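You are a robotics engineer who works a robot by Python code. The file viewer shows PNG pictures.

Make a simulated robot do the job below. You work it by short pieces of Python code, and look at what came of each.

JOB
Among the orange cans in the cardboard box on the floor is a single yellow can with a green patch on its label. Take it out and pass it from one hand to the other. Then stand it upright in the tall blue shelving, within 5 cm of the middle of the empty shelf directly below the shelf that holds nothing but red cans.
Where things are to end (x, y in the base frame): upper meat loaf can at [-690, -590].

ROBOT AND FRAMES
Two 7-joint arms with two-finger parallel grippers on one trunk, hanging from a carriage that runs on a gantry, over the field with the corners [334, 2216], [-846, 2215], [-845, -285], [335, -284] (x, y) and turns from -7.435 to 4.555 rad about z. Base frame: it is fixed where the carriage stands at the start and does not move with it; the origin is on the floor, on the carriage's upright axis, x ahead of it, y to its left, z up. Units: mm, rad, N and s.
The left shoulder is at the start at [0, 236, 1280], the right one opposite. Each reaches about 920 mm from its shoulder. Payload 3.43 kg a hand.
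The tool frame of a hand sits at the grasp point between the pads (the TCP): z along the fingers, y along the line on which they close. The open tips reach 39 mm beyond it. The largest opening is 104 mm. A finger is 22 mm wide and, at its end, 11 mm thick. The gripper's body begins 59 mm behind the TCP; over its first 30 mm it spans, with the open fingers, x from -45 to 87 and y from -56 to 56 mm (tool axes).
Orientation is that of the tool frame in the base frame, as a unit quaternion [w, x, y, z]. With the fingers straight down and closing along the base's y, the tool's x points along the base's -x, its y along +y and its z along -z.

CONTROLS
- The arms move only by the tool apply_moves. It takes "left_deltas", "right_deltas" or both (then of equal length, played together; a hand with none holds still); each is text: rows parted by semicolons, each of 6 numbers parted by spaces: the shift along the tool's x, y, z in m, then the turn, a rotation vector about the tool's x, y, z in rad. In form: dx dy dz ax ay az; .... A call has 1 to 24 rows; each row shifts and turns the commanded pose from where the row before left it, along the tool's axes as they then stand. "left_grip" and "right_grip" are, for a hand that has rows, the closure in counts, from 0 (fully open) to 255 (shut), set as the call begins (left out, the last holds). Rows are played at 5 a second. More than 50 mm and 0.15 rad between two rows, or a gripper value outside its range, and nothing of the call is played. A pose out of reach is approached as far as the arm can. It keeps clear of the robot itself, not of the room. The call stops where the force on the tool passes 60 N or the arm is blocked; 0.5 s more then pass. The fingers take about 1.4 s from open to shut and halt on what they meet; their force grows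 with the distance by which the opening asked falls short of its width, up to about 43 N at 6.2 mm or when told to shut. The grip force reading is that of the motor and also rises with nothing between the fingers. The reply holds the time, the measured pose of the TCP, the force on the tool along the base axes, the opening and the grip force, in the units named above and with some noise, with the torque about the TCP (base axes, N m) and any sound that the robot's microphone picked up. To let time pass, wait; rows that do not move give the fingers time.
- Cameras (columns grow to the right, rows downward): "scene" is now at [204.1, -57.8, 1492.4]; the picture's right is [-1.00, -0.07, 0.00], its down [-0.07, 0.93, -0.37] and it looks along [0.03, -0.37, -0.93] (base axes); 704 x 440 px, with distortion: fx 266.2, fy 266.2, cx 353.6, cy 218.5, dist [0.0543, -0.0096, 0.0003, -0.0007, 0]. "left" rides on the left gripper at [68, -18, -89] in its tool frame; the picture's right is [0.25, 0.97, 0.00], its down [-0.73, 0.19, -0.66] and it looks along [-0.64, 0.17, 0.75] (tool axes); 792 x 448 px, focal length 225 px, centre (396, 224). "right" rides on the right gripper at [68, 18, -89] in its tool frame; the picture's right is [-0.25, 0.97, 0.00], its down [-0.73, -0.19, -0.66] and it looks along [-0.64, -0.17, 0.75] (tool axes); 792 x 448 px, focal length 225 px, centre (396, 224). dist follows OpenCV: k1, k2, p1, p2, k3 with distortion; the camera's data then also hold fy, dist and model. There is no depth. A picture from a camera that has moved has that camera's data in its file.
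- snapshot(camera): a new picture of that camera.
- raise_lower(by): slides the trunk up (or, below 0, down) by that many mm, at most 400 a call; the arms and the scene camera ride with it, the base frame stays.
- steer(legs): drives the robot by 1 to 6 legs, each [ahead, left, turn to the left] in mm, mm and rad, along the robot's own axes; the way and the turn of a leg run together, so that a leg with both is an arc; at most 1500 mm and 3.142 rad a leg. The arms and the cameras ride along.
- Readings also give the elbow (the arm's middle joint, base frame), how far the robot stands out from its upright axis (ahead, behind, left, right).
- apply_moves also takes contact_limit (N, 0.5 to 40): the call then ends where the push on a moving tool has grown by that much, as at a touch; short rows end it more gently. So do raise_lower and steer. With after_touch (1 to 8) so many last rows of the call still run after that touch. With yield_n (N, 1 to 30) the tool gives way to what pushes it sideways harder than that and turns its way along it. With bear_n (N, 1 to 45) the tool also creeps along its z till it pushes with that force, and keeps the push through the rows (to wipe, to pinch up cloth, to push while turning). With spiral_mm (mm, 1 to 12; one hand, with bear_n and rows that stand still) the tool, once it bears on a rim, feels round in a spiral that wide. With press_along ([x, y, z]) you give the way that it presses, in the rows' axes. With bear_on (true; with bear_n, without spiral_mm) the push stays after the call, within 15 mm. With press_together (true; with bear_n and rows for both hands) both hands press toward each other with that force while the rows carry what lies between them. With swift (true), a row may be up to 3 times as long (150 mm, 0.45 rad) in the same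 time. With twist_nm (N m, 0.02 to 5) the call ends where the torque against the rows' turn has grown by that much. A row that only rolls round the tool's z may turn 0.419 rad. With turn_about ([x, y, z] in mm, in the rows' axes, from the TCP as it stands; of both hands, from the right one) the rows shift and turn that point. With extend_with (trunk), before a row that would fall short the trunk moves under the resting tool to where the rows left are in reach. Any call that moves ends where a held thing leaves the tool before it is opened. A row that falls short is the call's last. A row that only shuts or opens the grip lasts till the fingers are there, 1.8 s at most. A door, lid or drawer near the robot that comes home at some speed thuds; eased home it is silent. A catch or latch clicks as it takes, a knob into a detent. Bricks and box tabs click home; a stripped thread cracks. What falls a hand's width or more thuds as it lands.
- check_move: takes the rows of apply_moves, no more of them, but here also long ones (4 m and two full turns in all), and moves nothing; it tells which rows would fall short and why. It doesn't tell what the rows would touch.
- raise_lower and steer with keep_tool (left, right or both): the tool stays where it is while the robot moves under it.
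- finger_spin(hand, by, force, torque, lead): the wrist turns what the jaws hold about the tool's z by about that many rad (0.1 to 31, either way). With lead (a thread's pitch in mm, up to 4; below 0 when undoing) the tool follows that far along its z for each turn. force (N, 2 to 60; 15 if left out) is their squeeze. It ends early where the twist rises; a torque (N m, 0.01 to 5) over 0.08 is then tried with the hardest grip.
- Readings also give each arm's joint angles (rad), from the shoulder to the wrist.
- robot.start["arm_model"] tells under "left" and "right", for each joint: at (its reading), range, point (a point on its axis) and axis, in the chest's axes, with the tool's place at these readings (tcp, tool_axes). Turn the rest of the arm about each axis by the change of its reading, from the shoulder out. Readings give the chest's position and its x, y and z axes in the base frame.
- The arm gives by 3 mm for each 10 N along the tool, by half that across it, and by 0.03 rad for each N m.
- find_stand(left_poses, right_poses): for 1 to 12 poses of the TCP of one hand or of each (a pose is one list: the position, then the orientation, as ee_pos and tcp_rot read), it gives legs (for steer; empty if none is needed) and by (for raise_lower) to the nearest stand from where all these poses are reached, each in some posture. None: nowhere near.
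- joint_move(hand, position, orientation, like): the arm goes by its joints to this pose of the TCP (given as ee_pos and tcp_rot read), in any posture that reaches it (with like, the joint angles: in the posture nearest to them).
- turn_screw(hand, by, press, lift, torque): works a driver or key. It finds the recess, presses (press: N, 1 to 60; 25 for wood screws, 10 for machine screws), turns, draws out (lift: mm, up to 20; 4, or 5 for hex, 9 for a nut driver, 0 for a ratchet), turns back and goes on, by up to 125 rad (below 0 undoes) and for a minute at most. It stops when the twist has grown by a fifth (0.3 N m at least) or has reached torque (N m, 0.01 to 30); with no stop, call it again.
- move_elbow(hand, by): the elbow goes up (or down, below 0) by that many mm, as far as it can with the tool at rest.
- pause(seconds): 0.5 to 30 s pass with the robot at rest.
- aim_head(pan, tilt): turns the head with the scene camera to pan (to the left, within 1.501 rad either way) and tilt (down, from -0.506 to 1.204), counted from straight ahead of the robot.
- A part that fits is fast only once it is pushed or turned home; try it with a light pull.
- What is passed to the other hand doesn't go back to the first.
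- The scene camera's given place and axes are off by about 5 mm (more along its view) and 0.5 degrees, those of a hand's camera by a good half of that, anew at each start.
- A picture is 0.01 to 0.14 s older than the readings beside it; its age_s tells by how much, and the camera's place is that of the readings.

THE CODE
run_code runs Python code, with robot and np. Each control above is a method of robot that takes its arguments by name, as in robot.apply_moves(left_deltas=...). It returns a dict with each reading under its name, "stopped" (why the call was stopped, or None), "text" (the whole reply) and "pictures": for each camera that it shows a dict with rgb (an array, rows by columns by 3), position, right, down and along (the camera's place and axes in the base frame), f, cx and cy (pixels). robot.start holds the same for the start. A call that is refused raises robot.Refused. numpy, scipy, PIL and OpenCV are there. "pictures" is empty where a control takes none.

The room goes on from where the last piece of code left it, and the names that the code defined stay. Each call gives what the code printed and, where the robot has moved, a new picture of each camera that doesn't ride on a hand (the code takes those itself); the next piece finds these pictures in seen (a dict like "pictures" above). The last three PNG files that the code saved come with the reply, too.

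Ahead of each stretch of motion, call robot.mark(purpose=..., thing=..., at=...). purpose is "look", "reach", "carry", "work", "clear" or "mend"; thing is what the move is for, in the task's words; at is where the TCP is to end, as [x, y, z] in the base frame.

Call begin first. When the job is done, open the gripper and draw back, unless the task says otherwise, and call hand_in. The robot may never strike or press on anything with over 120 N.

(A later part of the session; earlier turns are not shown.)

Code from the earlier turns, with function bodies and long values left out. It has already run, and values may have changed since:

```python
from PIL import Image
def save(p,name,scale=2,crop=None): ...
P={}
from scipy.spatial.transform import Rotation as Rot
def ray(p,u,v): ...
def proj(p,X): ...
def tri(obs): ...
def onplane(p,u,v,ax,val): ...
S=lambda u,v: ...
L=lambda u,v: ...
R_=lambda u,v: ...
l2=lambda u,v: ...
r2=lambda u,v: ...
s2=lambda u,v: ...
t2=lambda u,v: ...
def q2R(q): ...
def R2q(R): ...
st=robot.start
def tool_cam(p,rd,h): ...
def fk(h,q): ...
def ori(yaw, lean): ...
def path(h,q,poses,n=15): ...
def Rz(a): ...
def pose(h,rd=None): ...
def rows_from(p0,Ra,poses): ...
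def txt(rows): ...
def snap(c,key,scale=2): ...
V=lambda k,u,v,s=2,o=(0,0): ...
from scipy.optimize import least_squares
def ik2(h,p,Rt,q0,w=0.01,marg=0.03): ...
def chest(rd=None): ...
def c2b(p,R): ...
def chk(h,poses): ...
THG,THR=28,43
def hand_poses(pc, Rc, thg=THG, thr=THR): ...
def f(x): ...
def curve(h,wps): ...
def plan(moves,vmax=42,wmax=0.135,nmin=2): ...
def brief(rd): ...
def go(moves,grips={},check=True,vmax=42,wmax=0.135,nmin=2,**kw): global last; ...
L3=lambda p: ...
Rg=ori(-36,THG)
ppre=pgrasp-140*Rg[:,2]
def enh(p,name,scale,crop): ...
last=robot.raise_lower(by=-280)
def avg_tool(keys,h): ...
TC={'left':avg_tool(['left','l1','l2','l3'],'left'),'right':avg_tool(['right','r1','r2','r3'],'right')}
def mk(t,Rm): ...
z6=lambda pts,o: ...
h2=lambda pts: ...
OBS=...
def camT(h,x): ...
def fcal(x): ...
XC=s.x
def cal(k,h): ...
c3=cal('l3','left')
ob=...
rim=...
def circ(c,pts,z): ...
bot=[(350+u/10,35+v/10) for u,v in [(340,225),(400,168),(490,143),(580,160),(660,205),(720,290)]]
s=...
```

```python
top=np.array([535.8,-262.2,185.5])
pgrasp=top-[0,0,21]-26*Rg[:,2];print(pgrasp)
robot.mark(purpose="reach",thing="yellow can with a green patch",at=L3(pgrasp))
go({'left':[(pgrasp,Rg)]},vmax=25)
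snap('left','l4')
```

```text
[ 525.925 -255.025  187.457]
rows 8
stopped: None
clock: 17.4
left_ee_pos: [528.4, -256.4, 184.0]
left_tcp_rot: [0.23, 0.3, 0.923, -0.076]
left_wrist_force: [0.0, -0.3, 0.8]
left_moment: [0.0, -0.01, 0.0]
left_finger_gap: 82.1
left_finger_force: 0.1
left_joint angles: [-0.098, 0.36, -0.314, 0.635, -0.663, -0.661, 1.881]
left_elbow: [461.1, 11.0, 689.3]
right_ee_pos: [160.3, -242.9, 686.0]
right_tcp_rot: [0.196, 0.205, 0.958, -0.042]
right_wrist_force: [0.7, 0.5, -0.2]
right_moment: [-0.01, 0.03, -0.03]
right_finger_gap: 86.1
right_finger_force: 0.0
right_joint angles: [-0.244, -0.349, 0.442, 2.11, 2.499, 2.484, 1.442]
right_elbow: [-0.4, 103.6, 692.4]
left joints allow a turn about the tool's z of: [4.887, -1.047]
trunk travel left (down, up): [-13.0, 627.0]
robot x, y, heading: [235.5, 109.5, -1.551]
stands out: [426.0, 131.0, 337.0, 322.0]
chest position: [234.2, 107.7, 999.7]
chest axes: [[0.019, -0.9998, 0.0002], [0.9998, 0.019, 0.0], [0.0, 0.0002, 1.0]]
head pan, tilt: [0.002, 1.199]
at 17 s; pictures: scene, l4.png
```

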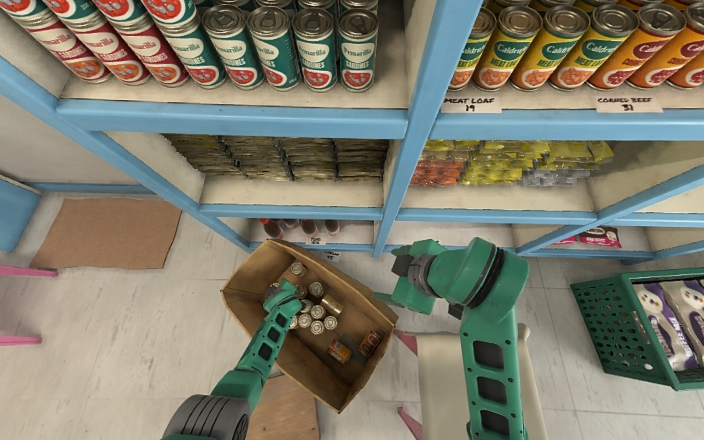

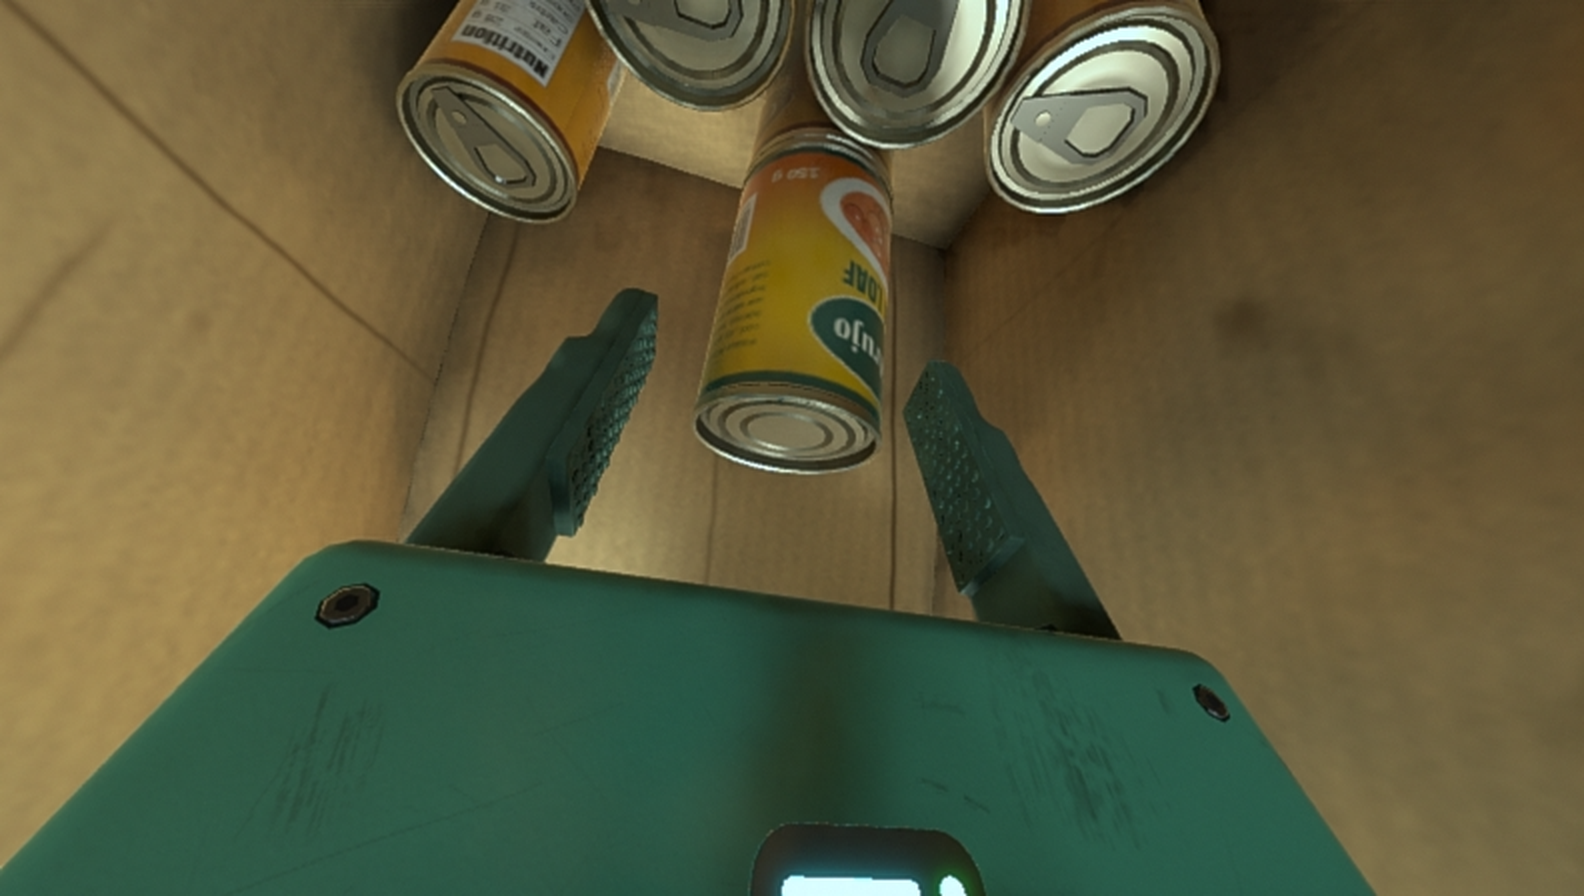

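```python
c4=cal('l4','left')
print(tri([(c3,394.3,124.3),(c4,393.5,215.5)]))
from PIL import ImageDraw
def ring(c0,ax,r,n=200):
    ax=np.array(ax,float)/np.linalg.norm(ax);a=np.cross(ax,[0.3,1,0.1]);a/=np.linalg.norm(a);b=np.cross(ax,a);t=np.linspace(0,2*np.pi,n)
    return np.array(c0)+r*(np.outer(np.cos(t),a)+np.outer(np.sin(t),b))
def dring(c,pts,c0,ax,r):
    Q=proj(c,ring(c0,ax,r,400));A=Q[:-1];B=Q[1:]-A;out=[]
    for p in pts:
        d=np.array(p)-A;t=np.clip((d*B).sum(1)/(B*B).sum(1),0,1);e=d-t[:,None]*B;i=np.argmin((e*e).sum(1))
        out.append(np.linalg.norm(e[i])*np.sign(B[i,0]*e[i,1]-B[i,1]*e[i,0]))
    return np.array(out)
def overlay(c,lines,name,scale,crop):
    im=Image.fromarray(np.asarray(c['rgb']).astype('uint8')).crop(crop);im=im.resize((int(im.width*scale),int(im.height*scale)),Image.LANCZOS);d=ImageDraw.Draw(im)
    for X in lines:
        Q=(proj(c,X)-crop[:2])*scale;d.line([tuple(q) for q in Q],fill=(255,0,255),width=1)
    im.save(name)
rim4=h2([(695,422),(712,448),(760,468),(815,474),(860,464),(881,438),(860,413),(810,396),(760,392),(715,401)])
bot4=h2([(760,160),(785,140),(820,136),(855,146),(882,172)])
ez=np.array([0,0,1.])
s=least_squares(lambda a:np.r_[dring(c4,rim4,a[:3],ez,a[3]),dring(c3,rim,a[:3],ez,a[3])*.5,dring(c4,bot4,a[:3]-ez*a[4],ez,a[3])*.5,dring(c3,bot,a[:3]-ez*a[4],ez,a[3])*.3],[536,-262,185,26.5,88])
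a=s.x;print(a,np.std(s.fun))
t,R=pose('left');print('top in tool',R.T@(a[:3]-t),'axis',R.T@ez)
overlay(c4,[ring(a[:3],ez,a[3]),ring(a[:3]-ez*a[4],ez,a[3])],'a.png',5,(290,50,510,260))
```

```text
(array([ 538.363, -263.094,  179.662]), array([0.155, 0.155]))
[ 539.171 -262.861  181.947   26.245   86.645] 0.5893535506281458
top in tool [-10.079   1.118   7.689] axis [-0.47  -0.002 -0.883]
at 17 s; pictures: a.png
```

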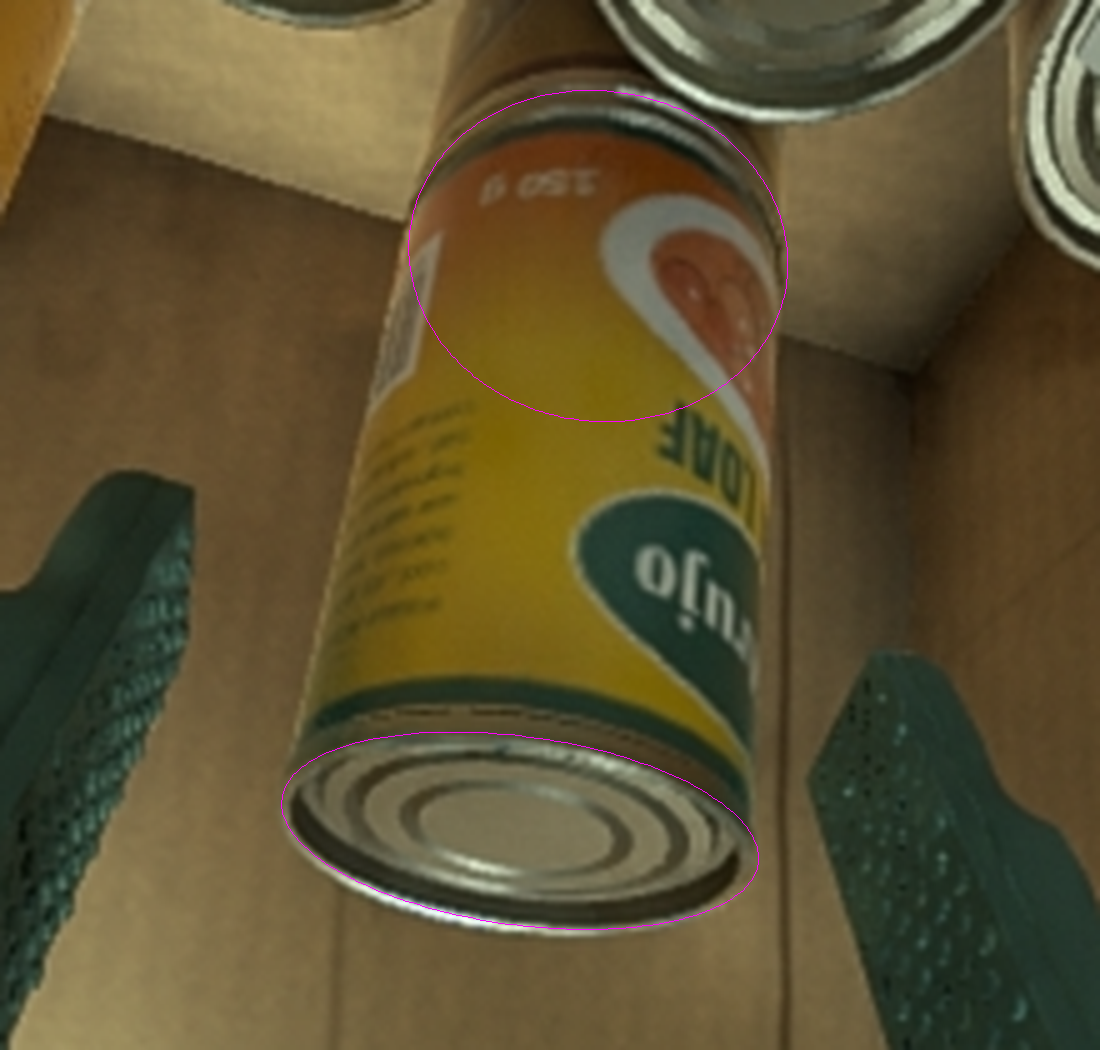

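```python
CAN_R,CAN_H=26.3,87.5
robot.mark(purpose="reach",thing="yellow can with a green patch",at=L3(t+R@[0,1,1.5]))
last=robot.apply_moves(left_deltas="0 0.001 0.0015 0 0 0; 0 0 0 0 0 0; 0 0 0 0 0 0",left_grip=255);brief(last)
snap('left','l5')
```

```text
stopped: None
clock: 19.1
left_ee_pos: [527.3, -254.8, 183.1]
left_tcp_rot: [0.23, 0.301, 0.923, -0.075]
left_wrist_force: [-0.2, 0.2, -0.6]
left_mean force: [-0.09, -0.13, -0.29]
left_moment: [-0.02, 0.0, -0.02]
left_finger_gap: 52.5
left_finger_force: 40.7
left_joint angles: [-0.098, 0.356, -0.312, 0.637, -0.663, -0.661, 1.878]
left_elbow: [462.1, 13.5, 686.4]
right_ee_pos: [161.4, -242.4, 685.6]
right_tcp_rot: [0.196, 0.205, 0.958, -0.042]
right_wrist_force: [-0.2, -0.3, -0.7]
right_mean force: [-0.32, -0.21, -0.04]
right_moment: [-0.03, -0.02, 0.03]
right_finger_gap: 86.1
right_finger_force: 0.0
right_joint angles: [-0.244, -0.349, 0.442, 2.11, 2.501, 2.484, 1.442]
right_elbow: [-0.4, 103.6, 692.4]
left joints allow a turn about the tool's z of: [4.887, -1.047]
trunk travel left (down, up): [-13.0, 627.0]
robot x, y, heading: [235.5, 109.5, -1.551]
stands out: [412.0, 131.0, 326.0, 322.0]
chest position: [234.2, 108.0, 999.7]
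chest axes: [[0.019, -0.9998, 0.0], [0.9998, 0.019, 0.0], [0.0, 0.0, 1.0]]
head pan, tilt: [0.002, 1.199]
at 19 s; pictures: scene, l5.png
```

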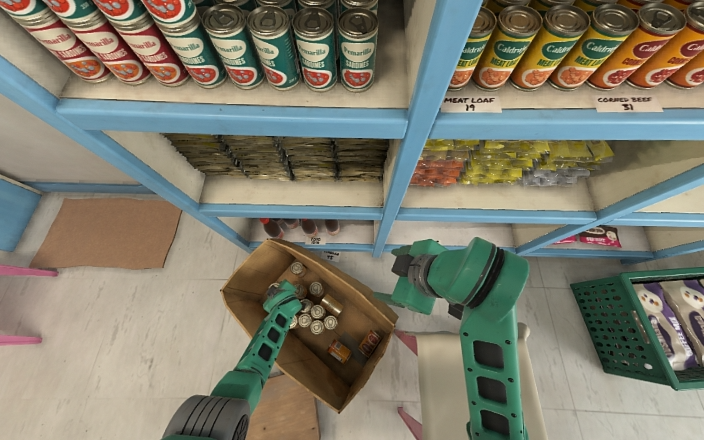

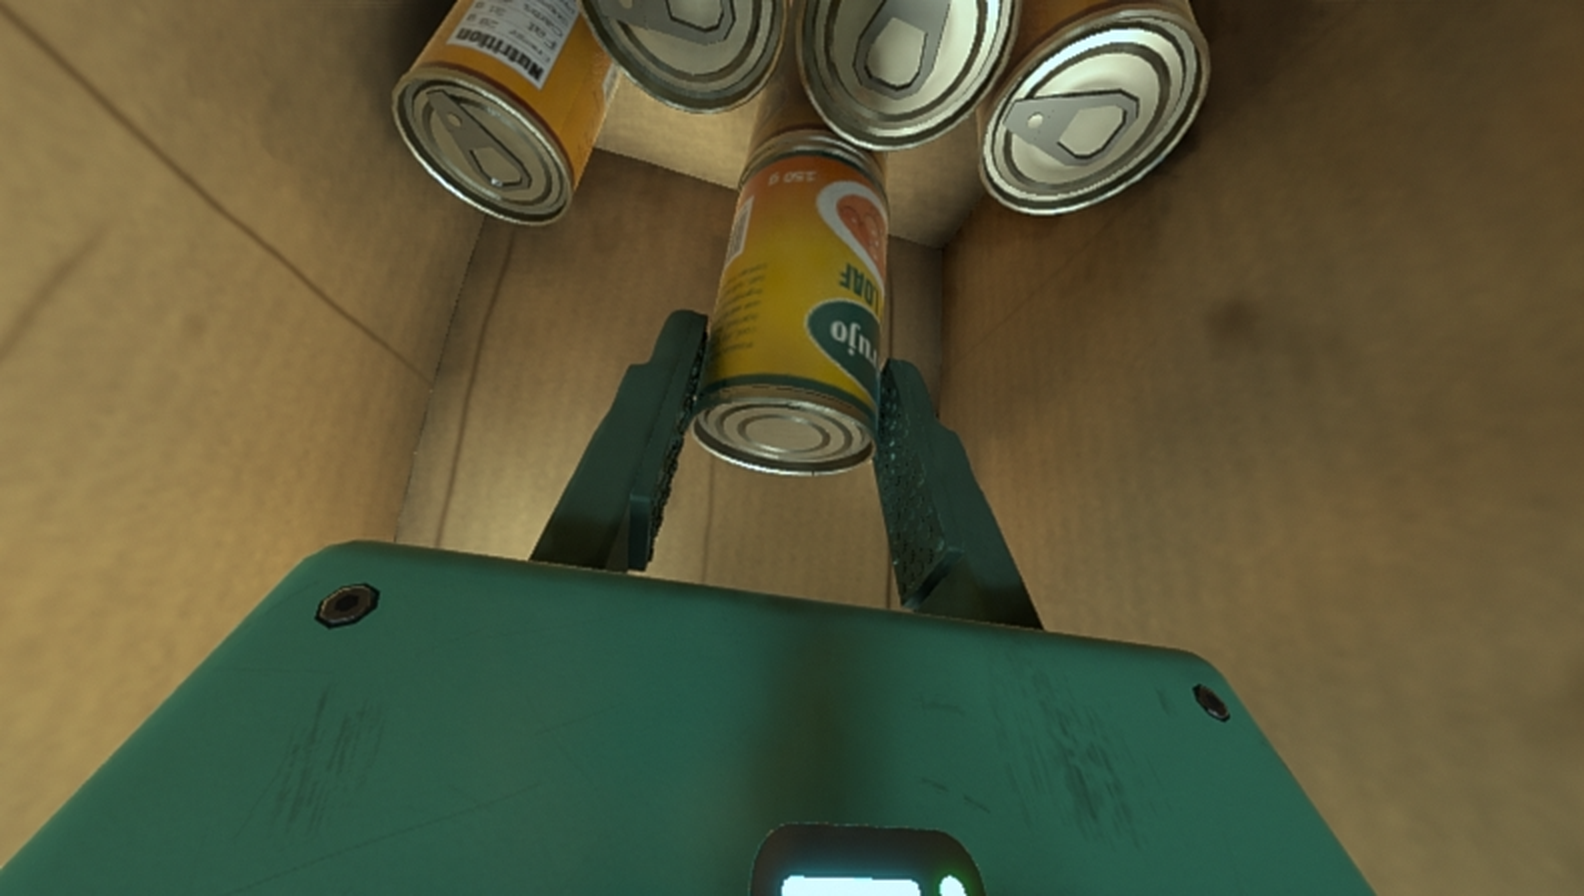

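```python
t,R=pose('left')
CT_L=R.T@(a[:3]-t);CA_L=R.T@ez;print(CT_L,CA_L)
pl=np.array([478,-228,455.])
robot.mark(purpose="carry",thing="yellow can with a green patch",at=L3(pl))
go({'left':[(t+[0,0,45],R),(t+[-15,9,150],R),(pl,ori(-52,28))]},vmax=40)
snap('left','l6');snap('right','r6')
```

```text
[-12.122   0.487   7.748] [-0.469  0.    -0.883]
rows 9
stopped: None
clock: 21.4
left_ee_pos: [475.5, -227.5, 456.6]
left_tcp_rot: [0.218, 0.423, 0.873, -0.108]
left_wrist_force: [0.1, 1.0, -1.7]
left_moment: [0.03, -0.02, -0.01]
left_finger_gap: 52.5
left_finger_force: 40.8
left_joint angles: [-0.237, -0.429, -0.058, 2.035, 0.033, -1.473, 1.381]
left_elbow: [494.6, 217.8, 689.5]
right_ee_pos: [161.3, -242.1, 685.5]
right_tcp_rot: [0.196, 0.205, 0.958, -0.042]
right_wrist_force: [-1.3, -0.2, 0.0]
right_moment: [-0.04, 0.06, 0.02]
right_finger_gap: 86.1
right_finger_force: 0.1
right_joint angles: [-0.244, -0.349, 0.442, 2.11, 2.501, 2.484, 1.442]
right_elbow: [0.2, 106.7, 691.8]
left joints allow a turn about the tool's z of: [4.363, -1.571]
trunk travel left (down, up): [-13.0, 627.0]
robot x, y, heading: [235.5, 109.5, -1.551]
stands out: [408.0, 172.0, 321.0, 322.0]
chest position: [234.1, 108.2, 999.7]
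chest axes: [[0.019, -0.9998, -0.0001], [0.9998, 0.019, 0.0], [0.0, -0.0001, 1.0]]
head pan, tilt: [0.002, 1.199]
at 21 s; pictures: scene, l6.png, r6.png
```

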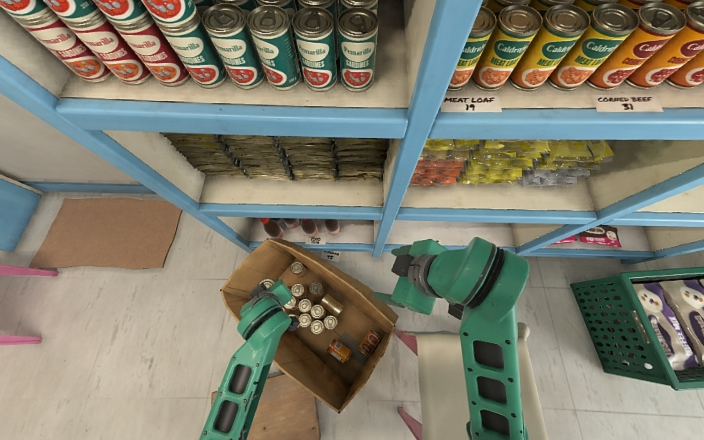

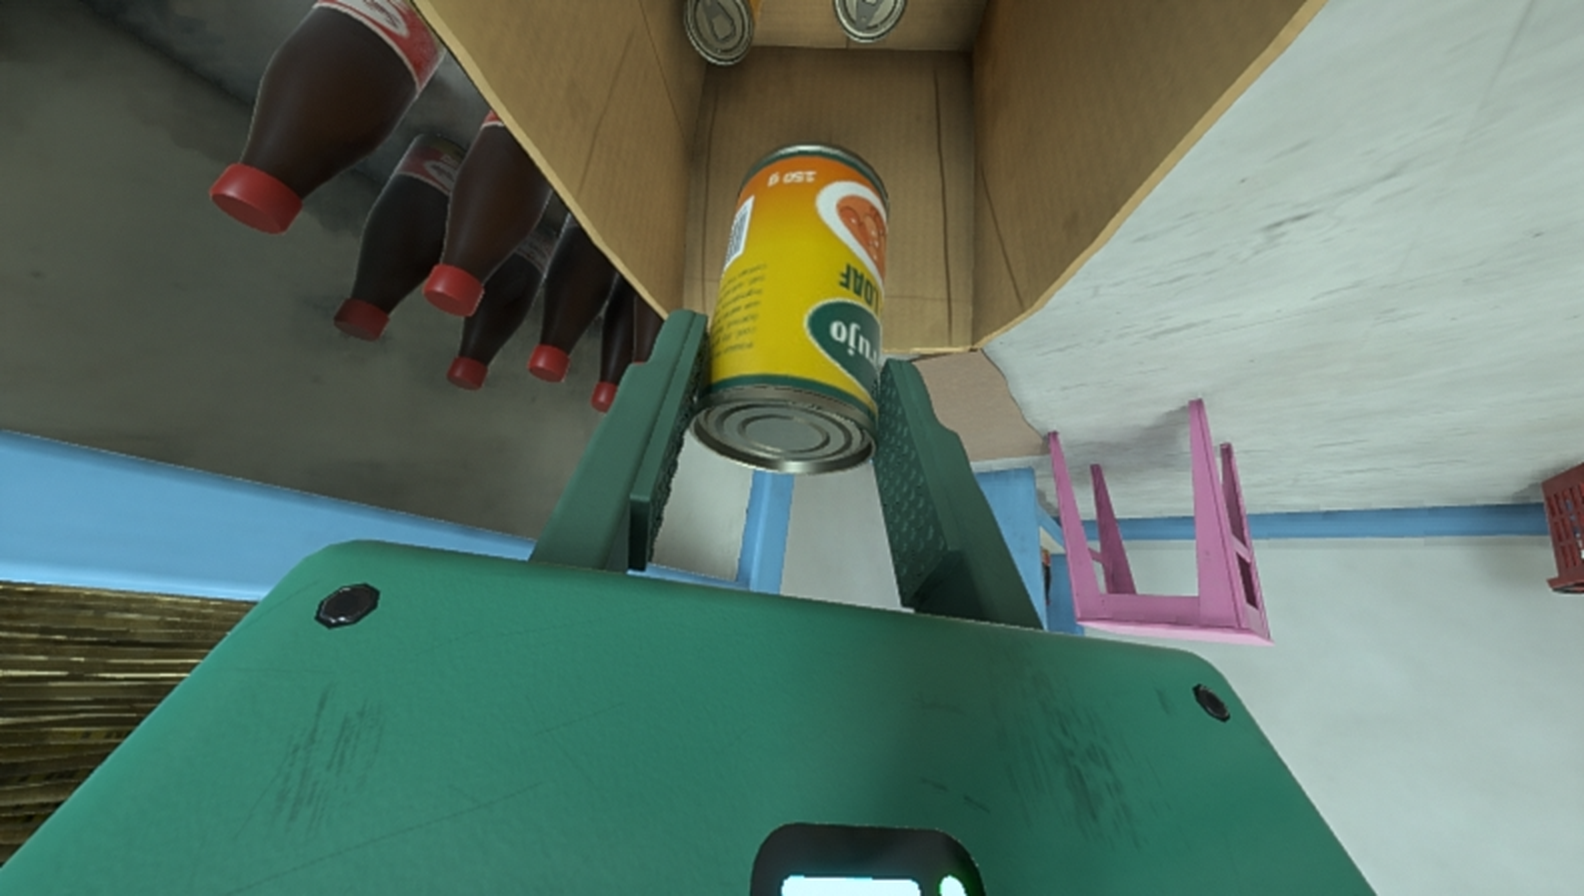

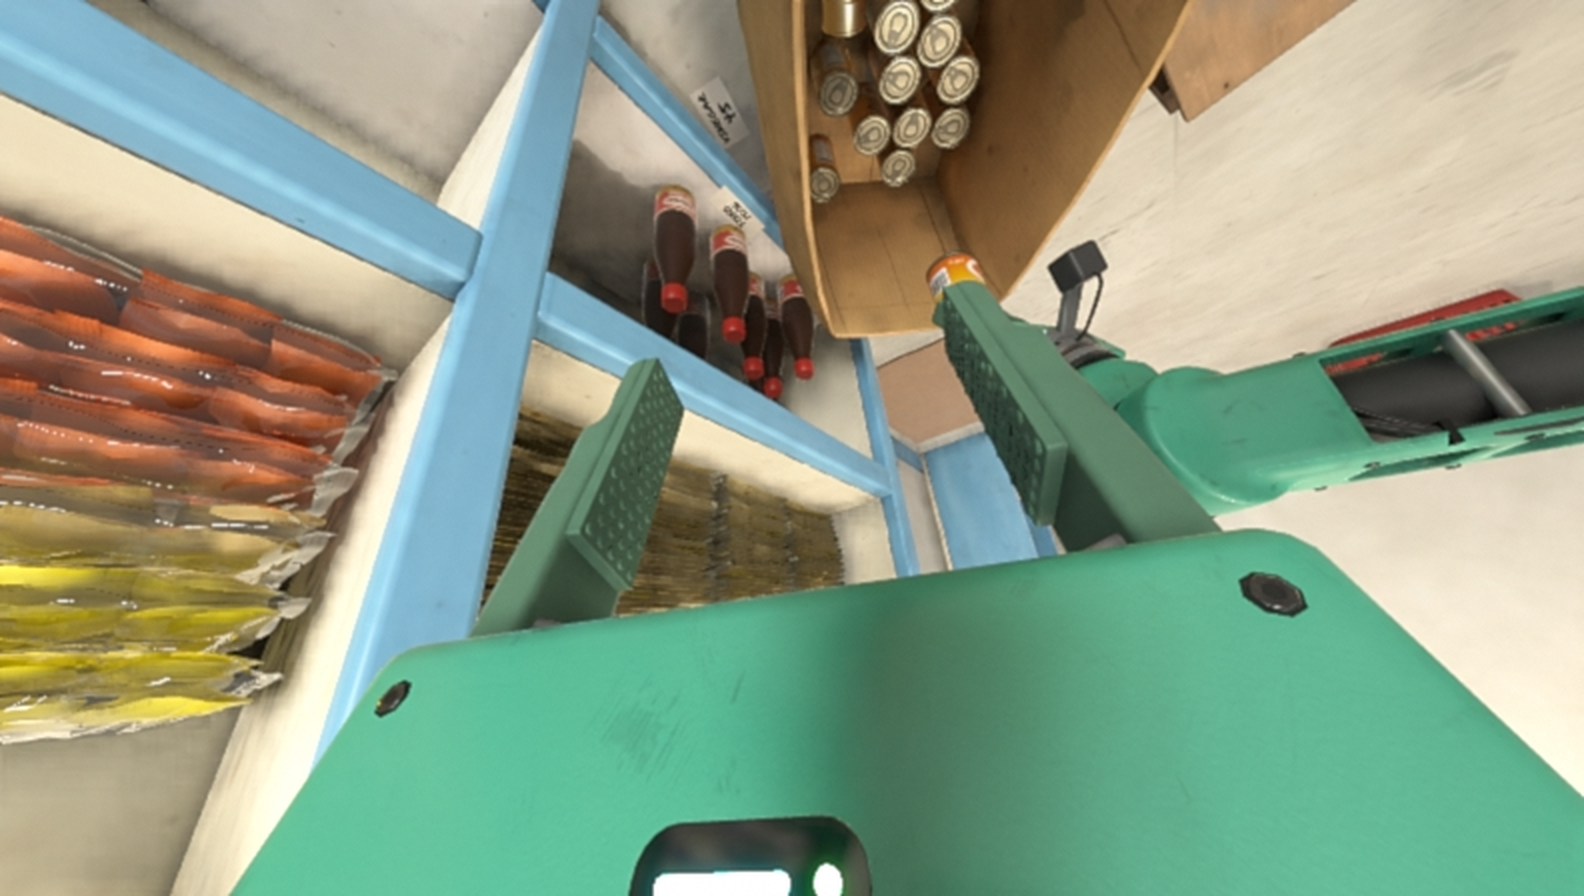

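```python
cl=mk(*camT('left',XC));cl['rgb']=P['l6']['rgb']
rim6=h2([(691,425),(708,450),(756,470),(811,475),(856,465),(876,441),(856,416),(806,399),(756,395),(711,404)])
bot6=h2([(746,175),(770,152),(808,143),(850,151),(880,178)])
s=least_squares(lambda a:np.r_[dring(cl,rim6,a[:3],CA_L,CAN_R),dring(cl,bot6,a[:3]-CA_L*a[3],CA_L,CAN_R)],np.r_[CT_L,87])
print(s.x,np.std(s.fun))
overlay(cl,[ring(s.x[:3],CA_L,CAN_R),ring(s.x[:3]-CA_L*s.x[3],CA_L,CAN_R)],'a.png',5,(290,50,510,260))
print('tip',onplane(cl,889/2,359/2,1,26.4),'base',onplane(cl,944/2,551/2,1,26.4),onplane(cl,901/2,604/2,1,26.4))
```

```text
[-11.422   0.221   8.084  85.782] 0.8163565862452568
tip [10.642 26.4   28.075] base [  8.768  26.4   -38.362] [-10.619  26.4   -38.204]
at 21 s; pictures: a.png
```

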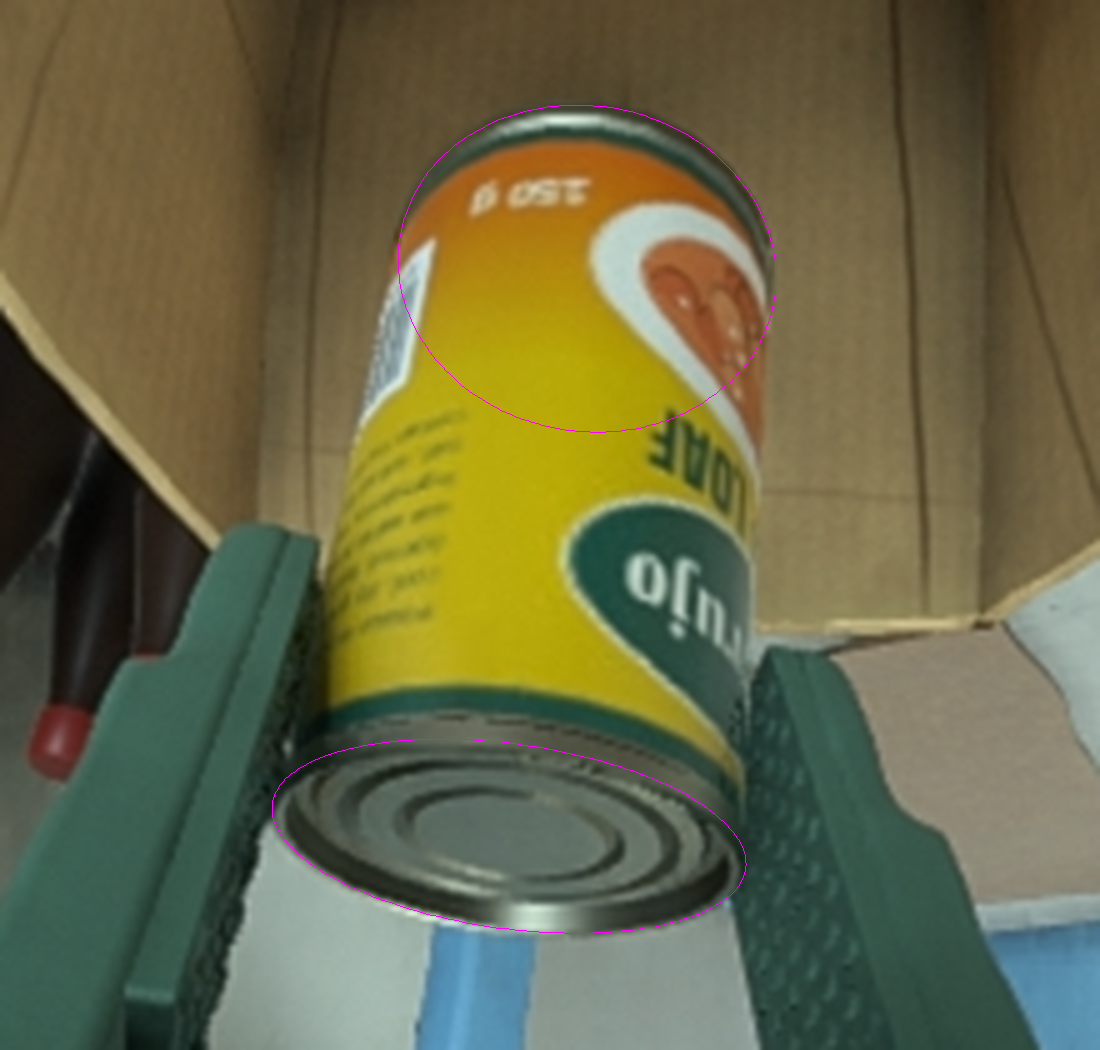

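```python
CAN_H=86.3;CT_L=s.x[:3].copy();CT_L[1]=0;CB_L=CT_L-CAN_H*CA_L;RC_L=ori(0,28).T
Rr_c=ori(180,THR);pr_c=np.array([0,0,30.])-14*Rr_c[:,2]
tr_,Rr_=pose('right');prf=tr_+85*Rr_[:,2]
Rc=Rr_@Rr_c.T;pc=prf-Rc@pr_c
RL=Rc@RC_L.T;pL=pc-RL@CB_L
c,Rch=chest()
qa=np.array(last['left_joint angles'])
qb,e=ik2('left',Rch.T@(pL-c),Rch.T@RL,[-0.17,-0.02,-0.03,2.07,1.63,-2.2,-0.6]);print(pc,pL,qb,e)
wps=[]
for u in (0.25,0.5,0.75):
    tt,RR,pts,_=fk('left',qa+(qb-qa)*u);tt=c+Rch@tt;RR=Rch@RR;wps.append((tt,RR))
    print(u,tt,'can bottom',tt+RR@CB_L,'z',RR[:,2],'wrist',c+Rch@pts[5])
wps.append((pL,RL))
```

```text
[ 187.468 -253.852  566.242] [ 226.719 -271.449  644.347] [-0.234  0.19  -0.021  1.769  1.949 -2.577 -0.376] 2.5996463950677514e-05
0.25 [ 398.042 -239.972  459.063] can bottom [ 391.392 -228.155  370.934] z [-0.015 -0.193 -0.981] wrist [ 401.238 -198.671  669.525]
0.5 [ 321.76  -251.959  498.067] can bottom [ 306.098 -226.959  413.923] z [-0.321 -0.017 -0.947] wrist [ 390.553 -248.385  701.205]
0.75 [ 262.83  -261.97   564.715] can bottom [ 239.297 -236.423  482.593] z [-0.549  0.153 -0.821] wrist [ 380.678 -294.753  740.918]
at 21 s; pictures: none, as the robot has not moved
```

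```python
Rr2=Rz(np.radians(12))@Rr_;prf2=prf+[0,10,-10]
Rc=Rr2@Rr_c.T;pc=prf2-Rc@pr_c
RL=Rc@RC_L.T;pL=pc-RL@CB_L
qb,e=ik2('left',Rch.T@(pL-c),Rch.T@RL,[-0.17,-0.02,-0.03,2.07,1.63,-2.2,-0.6]);print(pL,qb,e,'wrist',pL-214*RL[:,2])
print(ik2('right',Rch.T@(prf2-c),Rch.T@Rr2,last['right_joint angles']))
wps=[]
for u in (0.25,0.5,0.75):
    tt,RR,pts,_=fk('left',qa+(qb-qa)*u);wps.append((c+Rch@tt+[0,0,15],Rch@RR))
wps.append((pL,RL))
robot.mark(purpose="carry",thing="yellow can with a green patch",at=L3(pL))
go({'left':wps,'right':[(prf2-85*Rr2[:,2],Rr2)]},wmax=0.145)
snap('left','l7');snap('right','r7')
```

```text
[ 229.215 -253.838  634.347] [-0.229  0.045 -0.047  1.945  1.707 -2.293 -0.455] 7.119460257050345e-06 wrist [ 384.374 -287.249  777.892]
(array([-0.305, -0.308,  0.304,  1.97 ,  2.735,  2.166,  1.45 ]), np.float64(1.1446141517401174e-05))
rows 23
stopped: None
clock: 26.5
left_ee_pos: [229.9, -253.1, 634.1]
left_tcp_rot: [-0.045, 0.909, -0.096, -0.402]
left_wrist_force: [-0.5, 0.5, -2.2]
left_moment: [0.0, -0.06, 0.0]
left_finger_gap: 52.5
left_finger_force: 41.4
left_joint angles: [-0.23, -0.059, 0.155, 1.831, 1.695, -2.283, -0.471]
left_elbow: [461.0, 70.3, 682.6]
right_ee_pos: [157.4, -238.8, 674.2]
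right_tcp_rot: [0.199, 0.103, 0.974, -0.021]
right_wrist_force: [0.1, 0.5, 0.1]
right_moment: [-0.01, 0.01, 0.0]
right_finger_gap: 86.1
right_finger_force: 0.1
right_joint angles: [-0.213, -0.356, 0.48, 2.042, 2.499, 2.56, 1.168]
right_elbow: [-3.6, 104.7, 693.4]
left joints allow a turn about the tool's z of: [2.443, -3.665]
right joints allow a turn about the tool's z of: [1.92, -4.189]
trunk travel left (down, up): [-13.0, 627.0]
robot x, y, heading: [235.5, 109.5, -1.551]
stands out: [459.0, 132.0, 321.0, 320.0]
chest position: [234.3, 108.1, 999.7]
chest axes: [[0.019, -0.9998, -0.0001], [0.9998, 0.019, 0.0001], [-0.0001, -0.0001, 1.0]]
head pan, tilt: [0.002, 1.199]
at 27 s; pictures: scene, l7.png, r7.png
```

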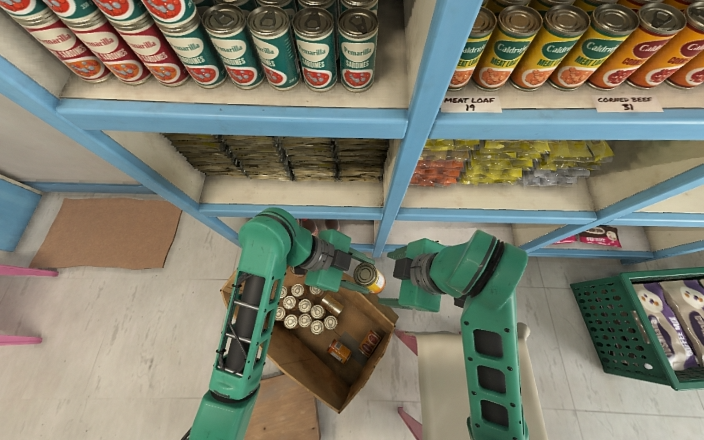

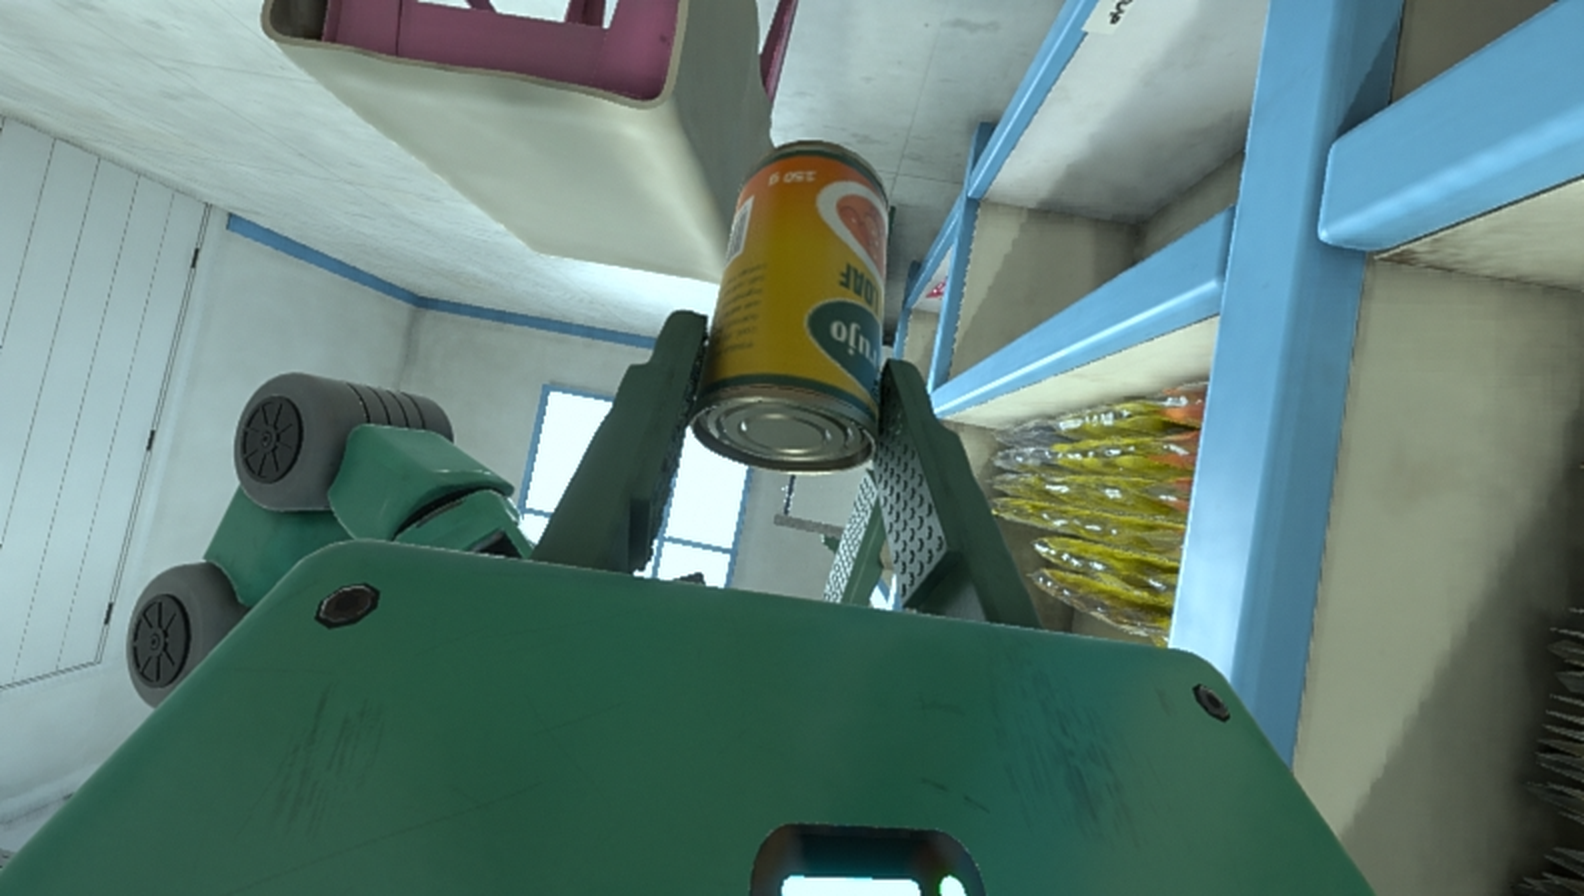

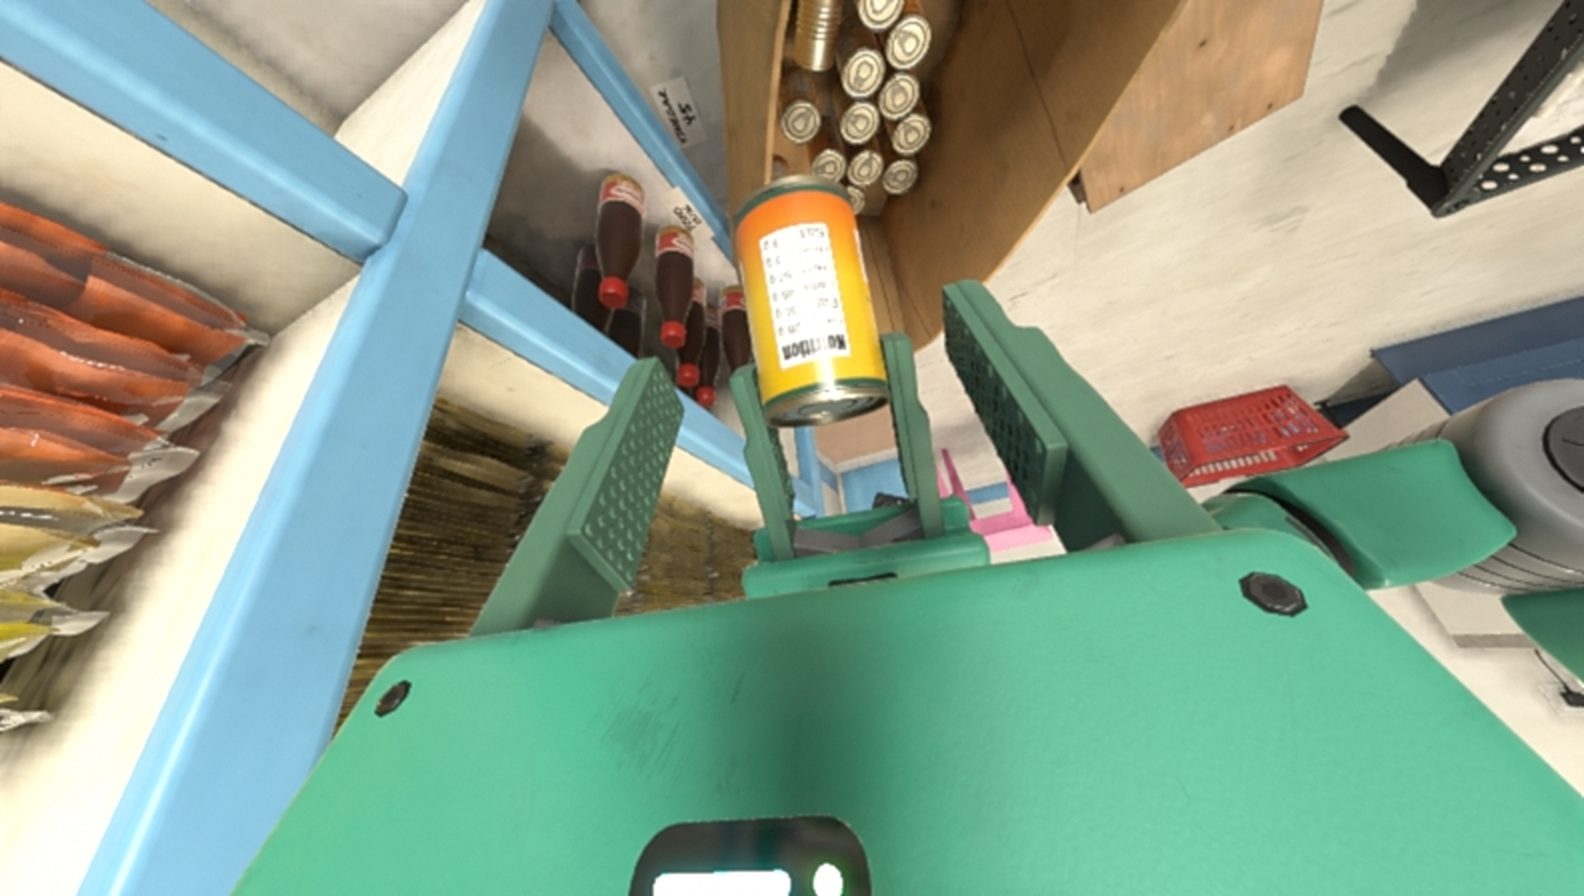

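```python
cr=mk(*camT('right',XC));cr['rgb']=P['r7']['rgb']
def l2r(X):
    tl_,Rl_=pose('left');tr_,Rr_=pose('right');return (np.atleast_2d(X)@Rl_.T+tl_-tr_)@Rr_
tp,bt=l2r([CT_L,CB_L]);ax=(tp-bt)/CAN_H;print(tp,bt,ax)
pads=[l2r([[-10,sg*26.4,-38],[-10,sg*26.4,29],[10,sg*26.4,29],[10,sg*26.4,-38]]) for sg in(1,-1)]
overlay(cr,[ring(tp,ax,CAN_R),ring(bt,ax,CAN_R)]+pads,'a.png',6,(320,70,500,290))
save(P['r7'],'b.png',8,(350,75,470,225))
```

```text
[-40.852   1.186  57.733] [ 17.84    1.609 121.001] [-0.68  -0.005 -0.733]
at 27 s; pictures: a.png, b.png
```

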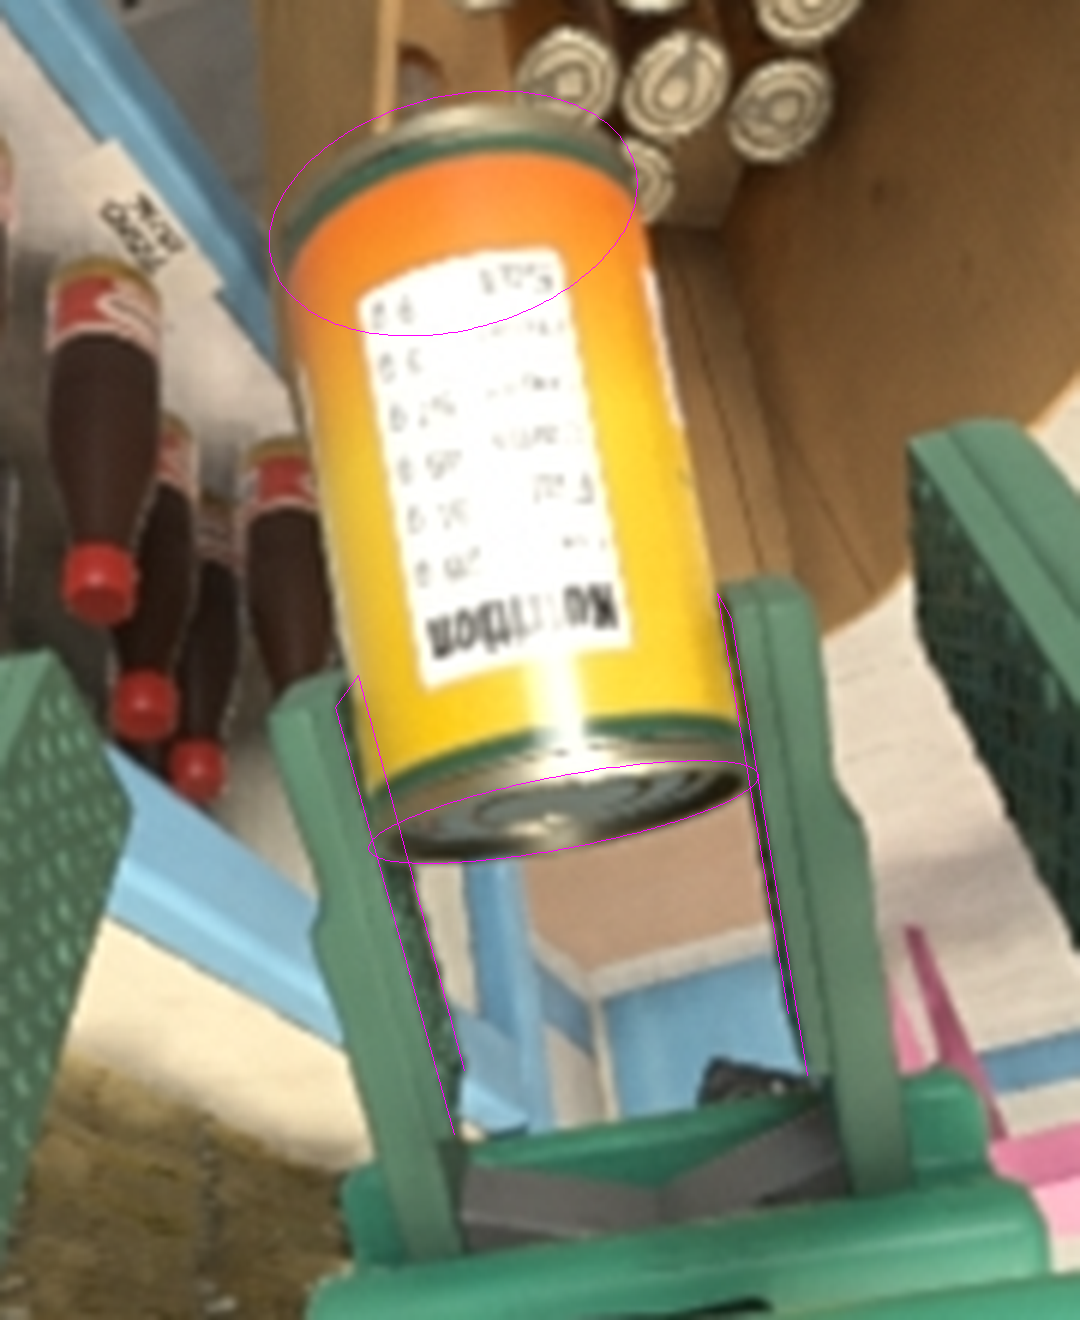

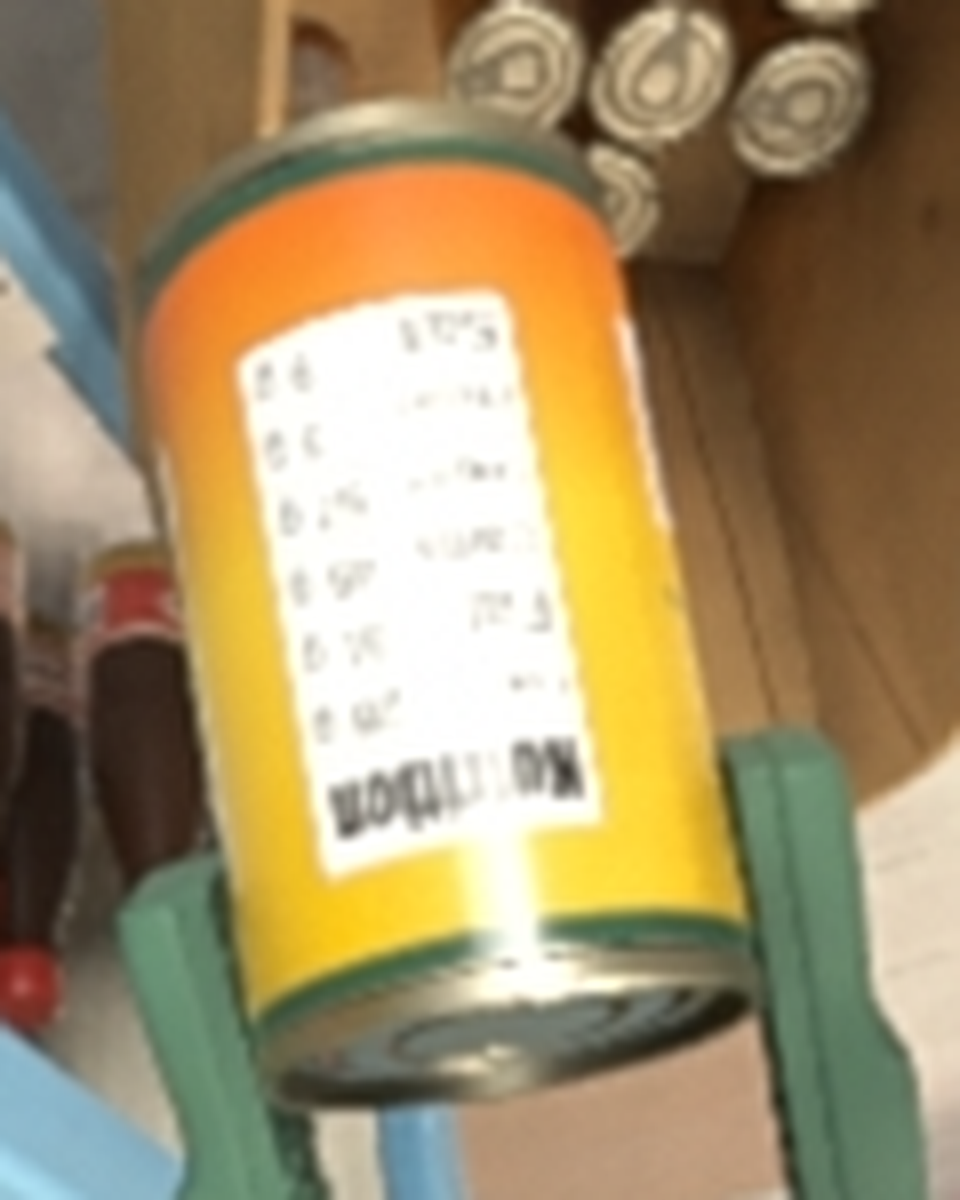

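```python
tr_,Rr_=pose('right');pg=tr_+Rr_@[0,1.5,85]
robot.mark(purpose="reach",thing="yellow can with a green patch, held in the left hand",at=L3(pg))
go({'right':[(pg,Rr_)]},vmax=20)
snap('right','r8');snap('left','l8')
tp,bt=l2r([CT_L,CB_L]);print(tp,bt)
print(l2r([[-10,26.4,29],[10,26.4,29]]))
```

```text
rows 6
stopped: None
clock: 28.2
left_ee_pos: [229.8, -253.0, 634.0]
left_tcp_rot: [-0.046, 0.909, -0.096, -0.402]
left_wrist_force: [-0.6, -0.3, -1.4]
left_moment: [0.03, -0.06, -0.02]
left_finger_gap: 52.5
left_finger_force: 41.4
left_joint angles: [-0.23, -0.061, 0.155, 1.833, 1.695, -2.283, -0.469]
left_elbow: [461.2, 72.9, 681.8]
right_ee_pos: [191.4, -243.6, 598.3]
right_tcp_rot: [0.198, 0.104, 0.975, -0.021]
right_wrist_force: [-0.5, 0.6, -0.7]
right_moment: [0.01, 0.0, -0.01]
right_finger_gap: 86.1
right_finger_force: 0.1
right_joint angles: [-0.302, -0.309, 0.297, 1.979, 2.731, 2.171, 1.443]
right_elbow: [-4.2, 119.2, 683.7]
right joints allow a turn about the tool's z of: [1.571, -4.363]
trunk travel left (down, up): [-13.0, 627.0]
robot x, y, heading: [235.5, 109.5, -1.551]
stands out: [459.0, 125.0, 321.0, 325.0]
chest position: [234.2, 108.1, 999.7]
chest axes: [[0.019, -0.9998, -0.0001], [0.9998, 0.019, 0.0], [0.0, -0.0001, 1.0]]
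head pan, tilt: [0.002, 1.199]
[-38.91   -1.09  -25.569] [19.643 -0.56  37.826]
[[-19.554 -27.384 -17.175]
 [-26.161 -27.302   1.702]]
at 28 s; pictures: scene, r8.png, l8.png
```

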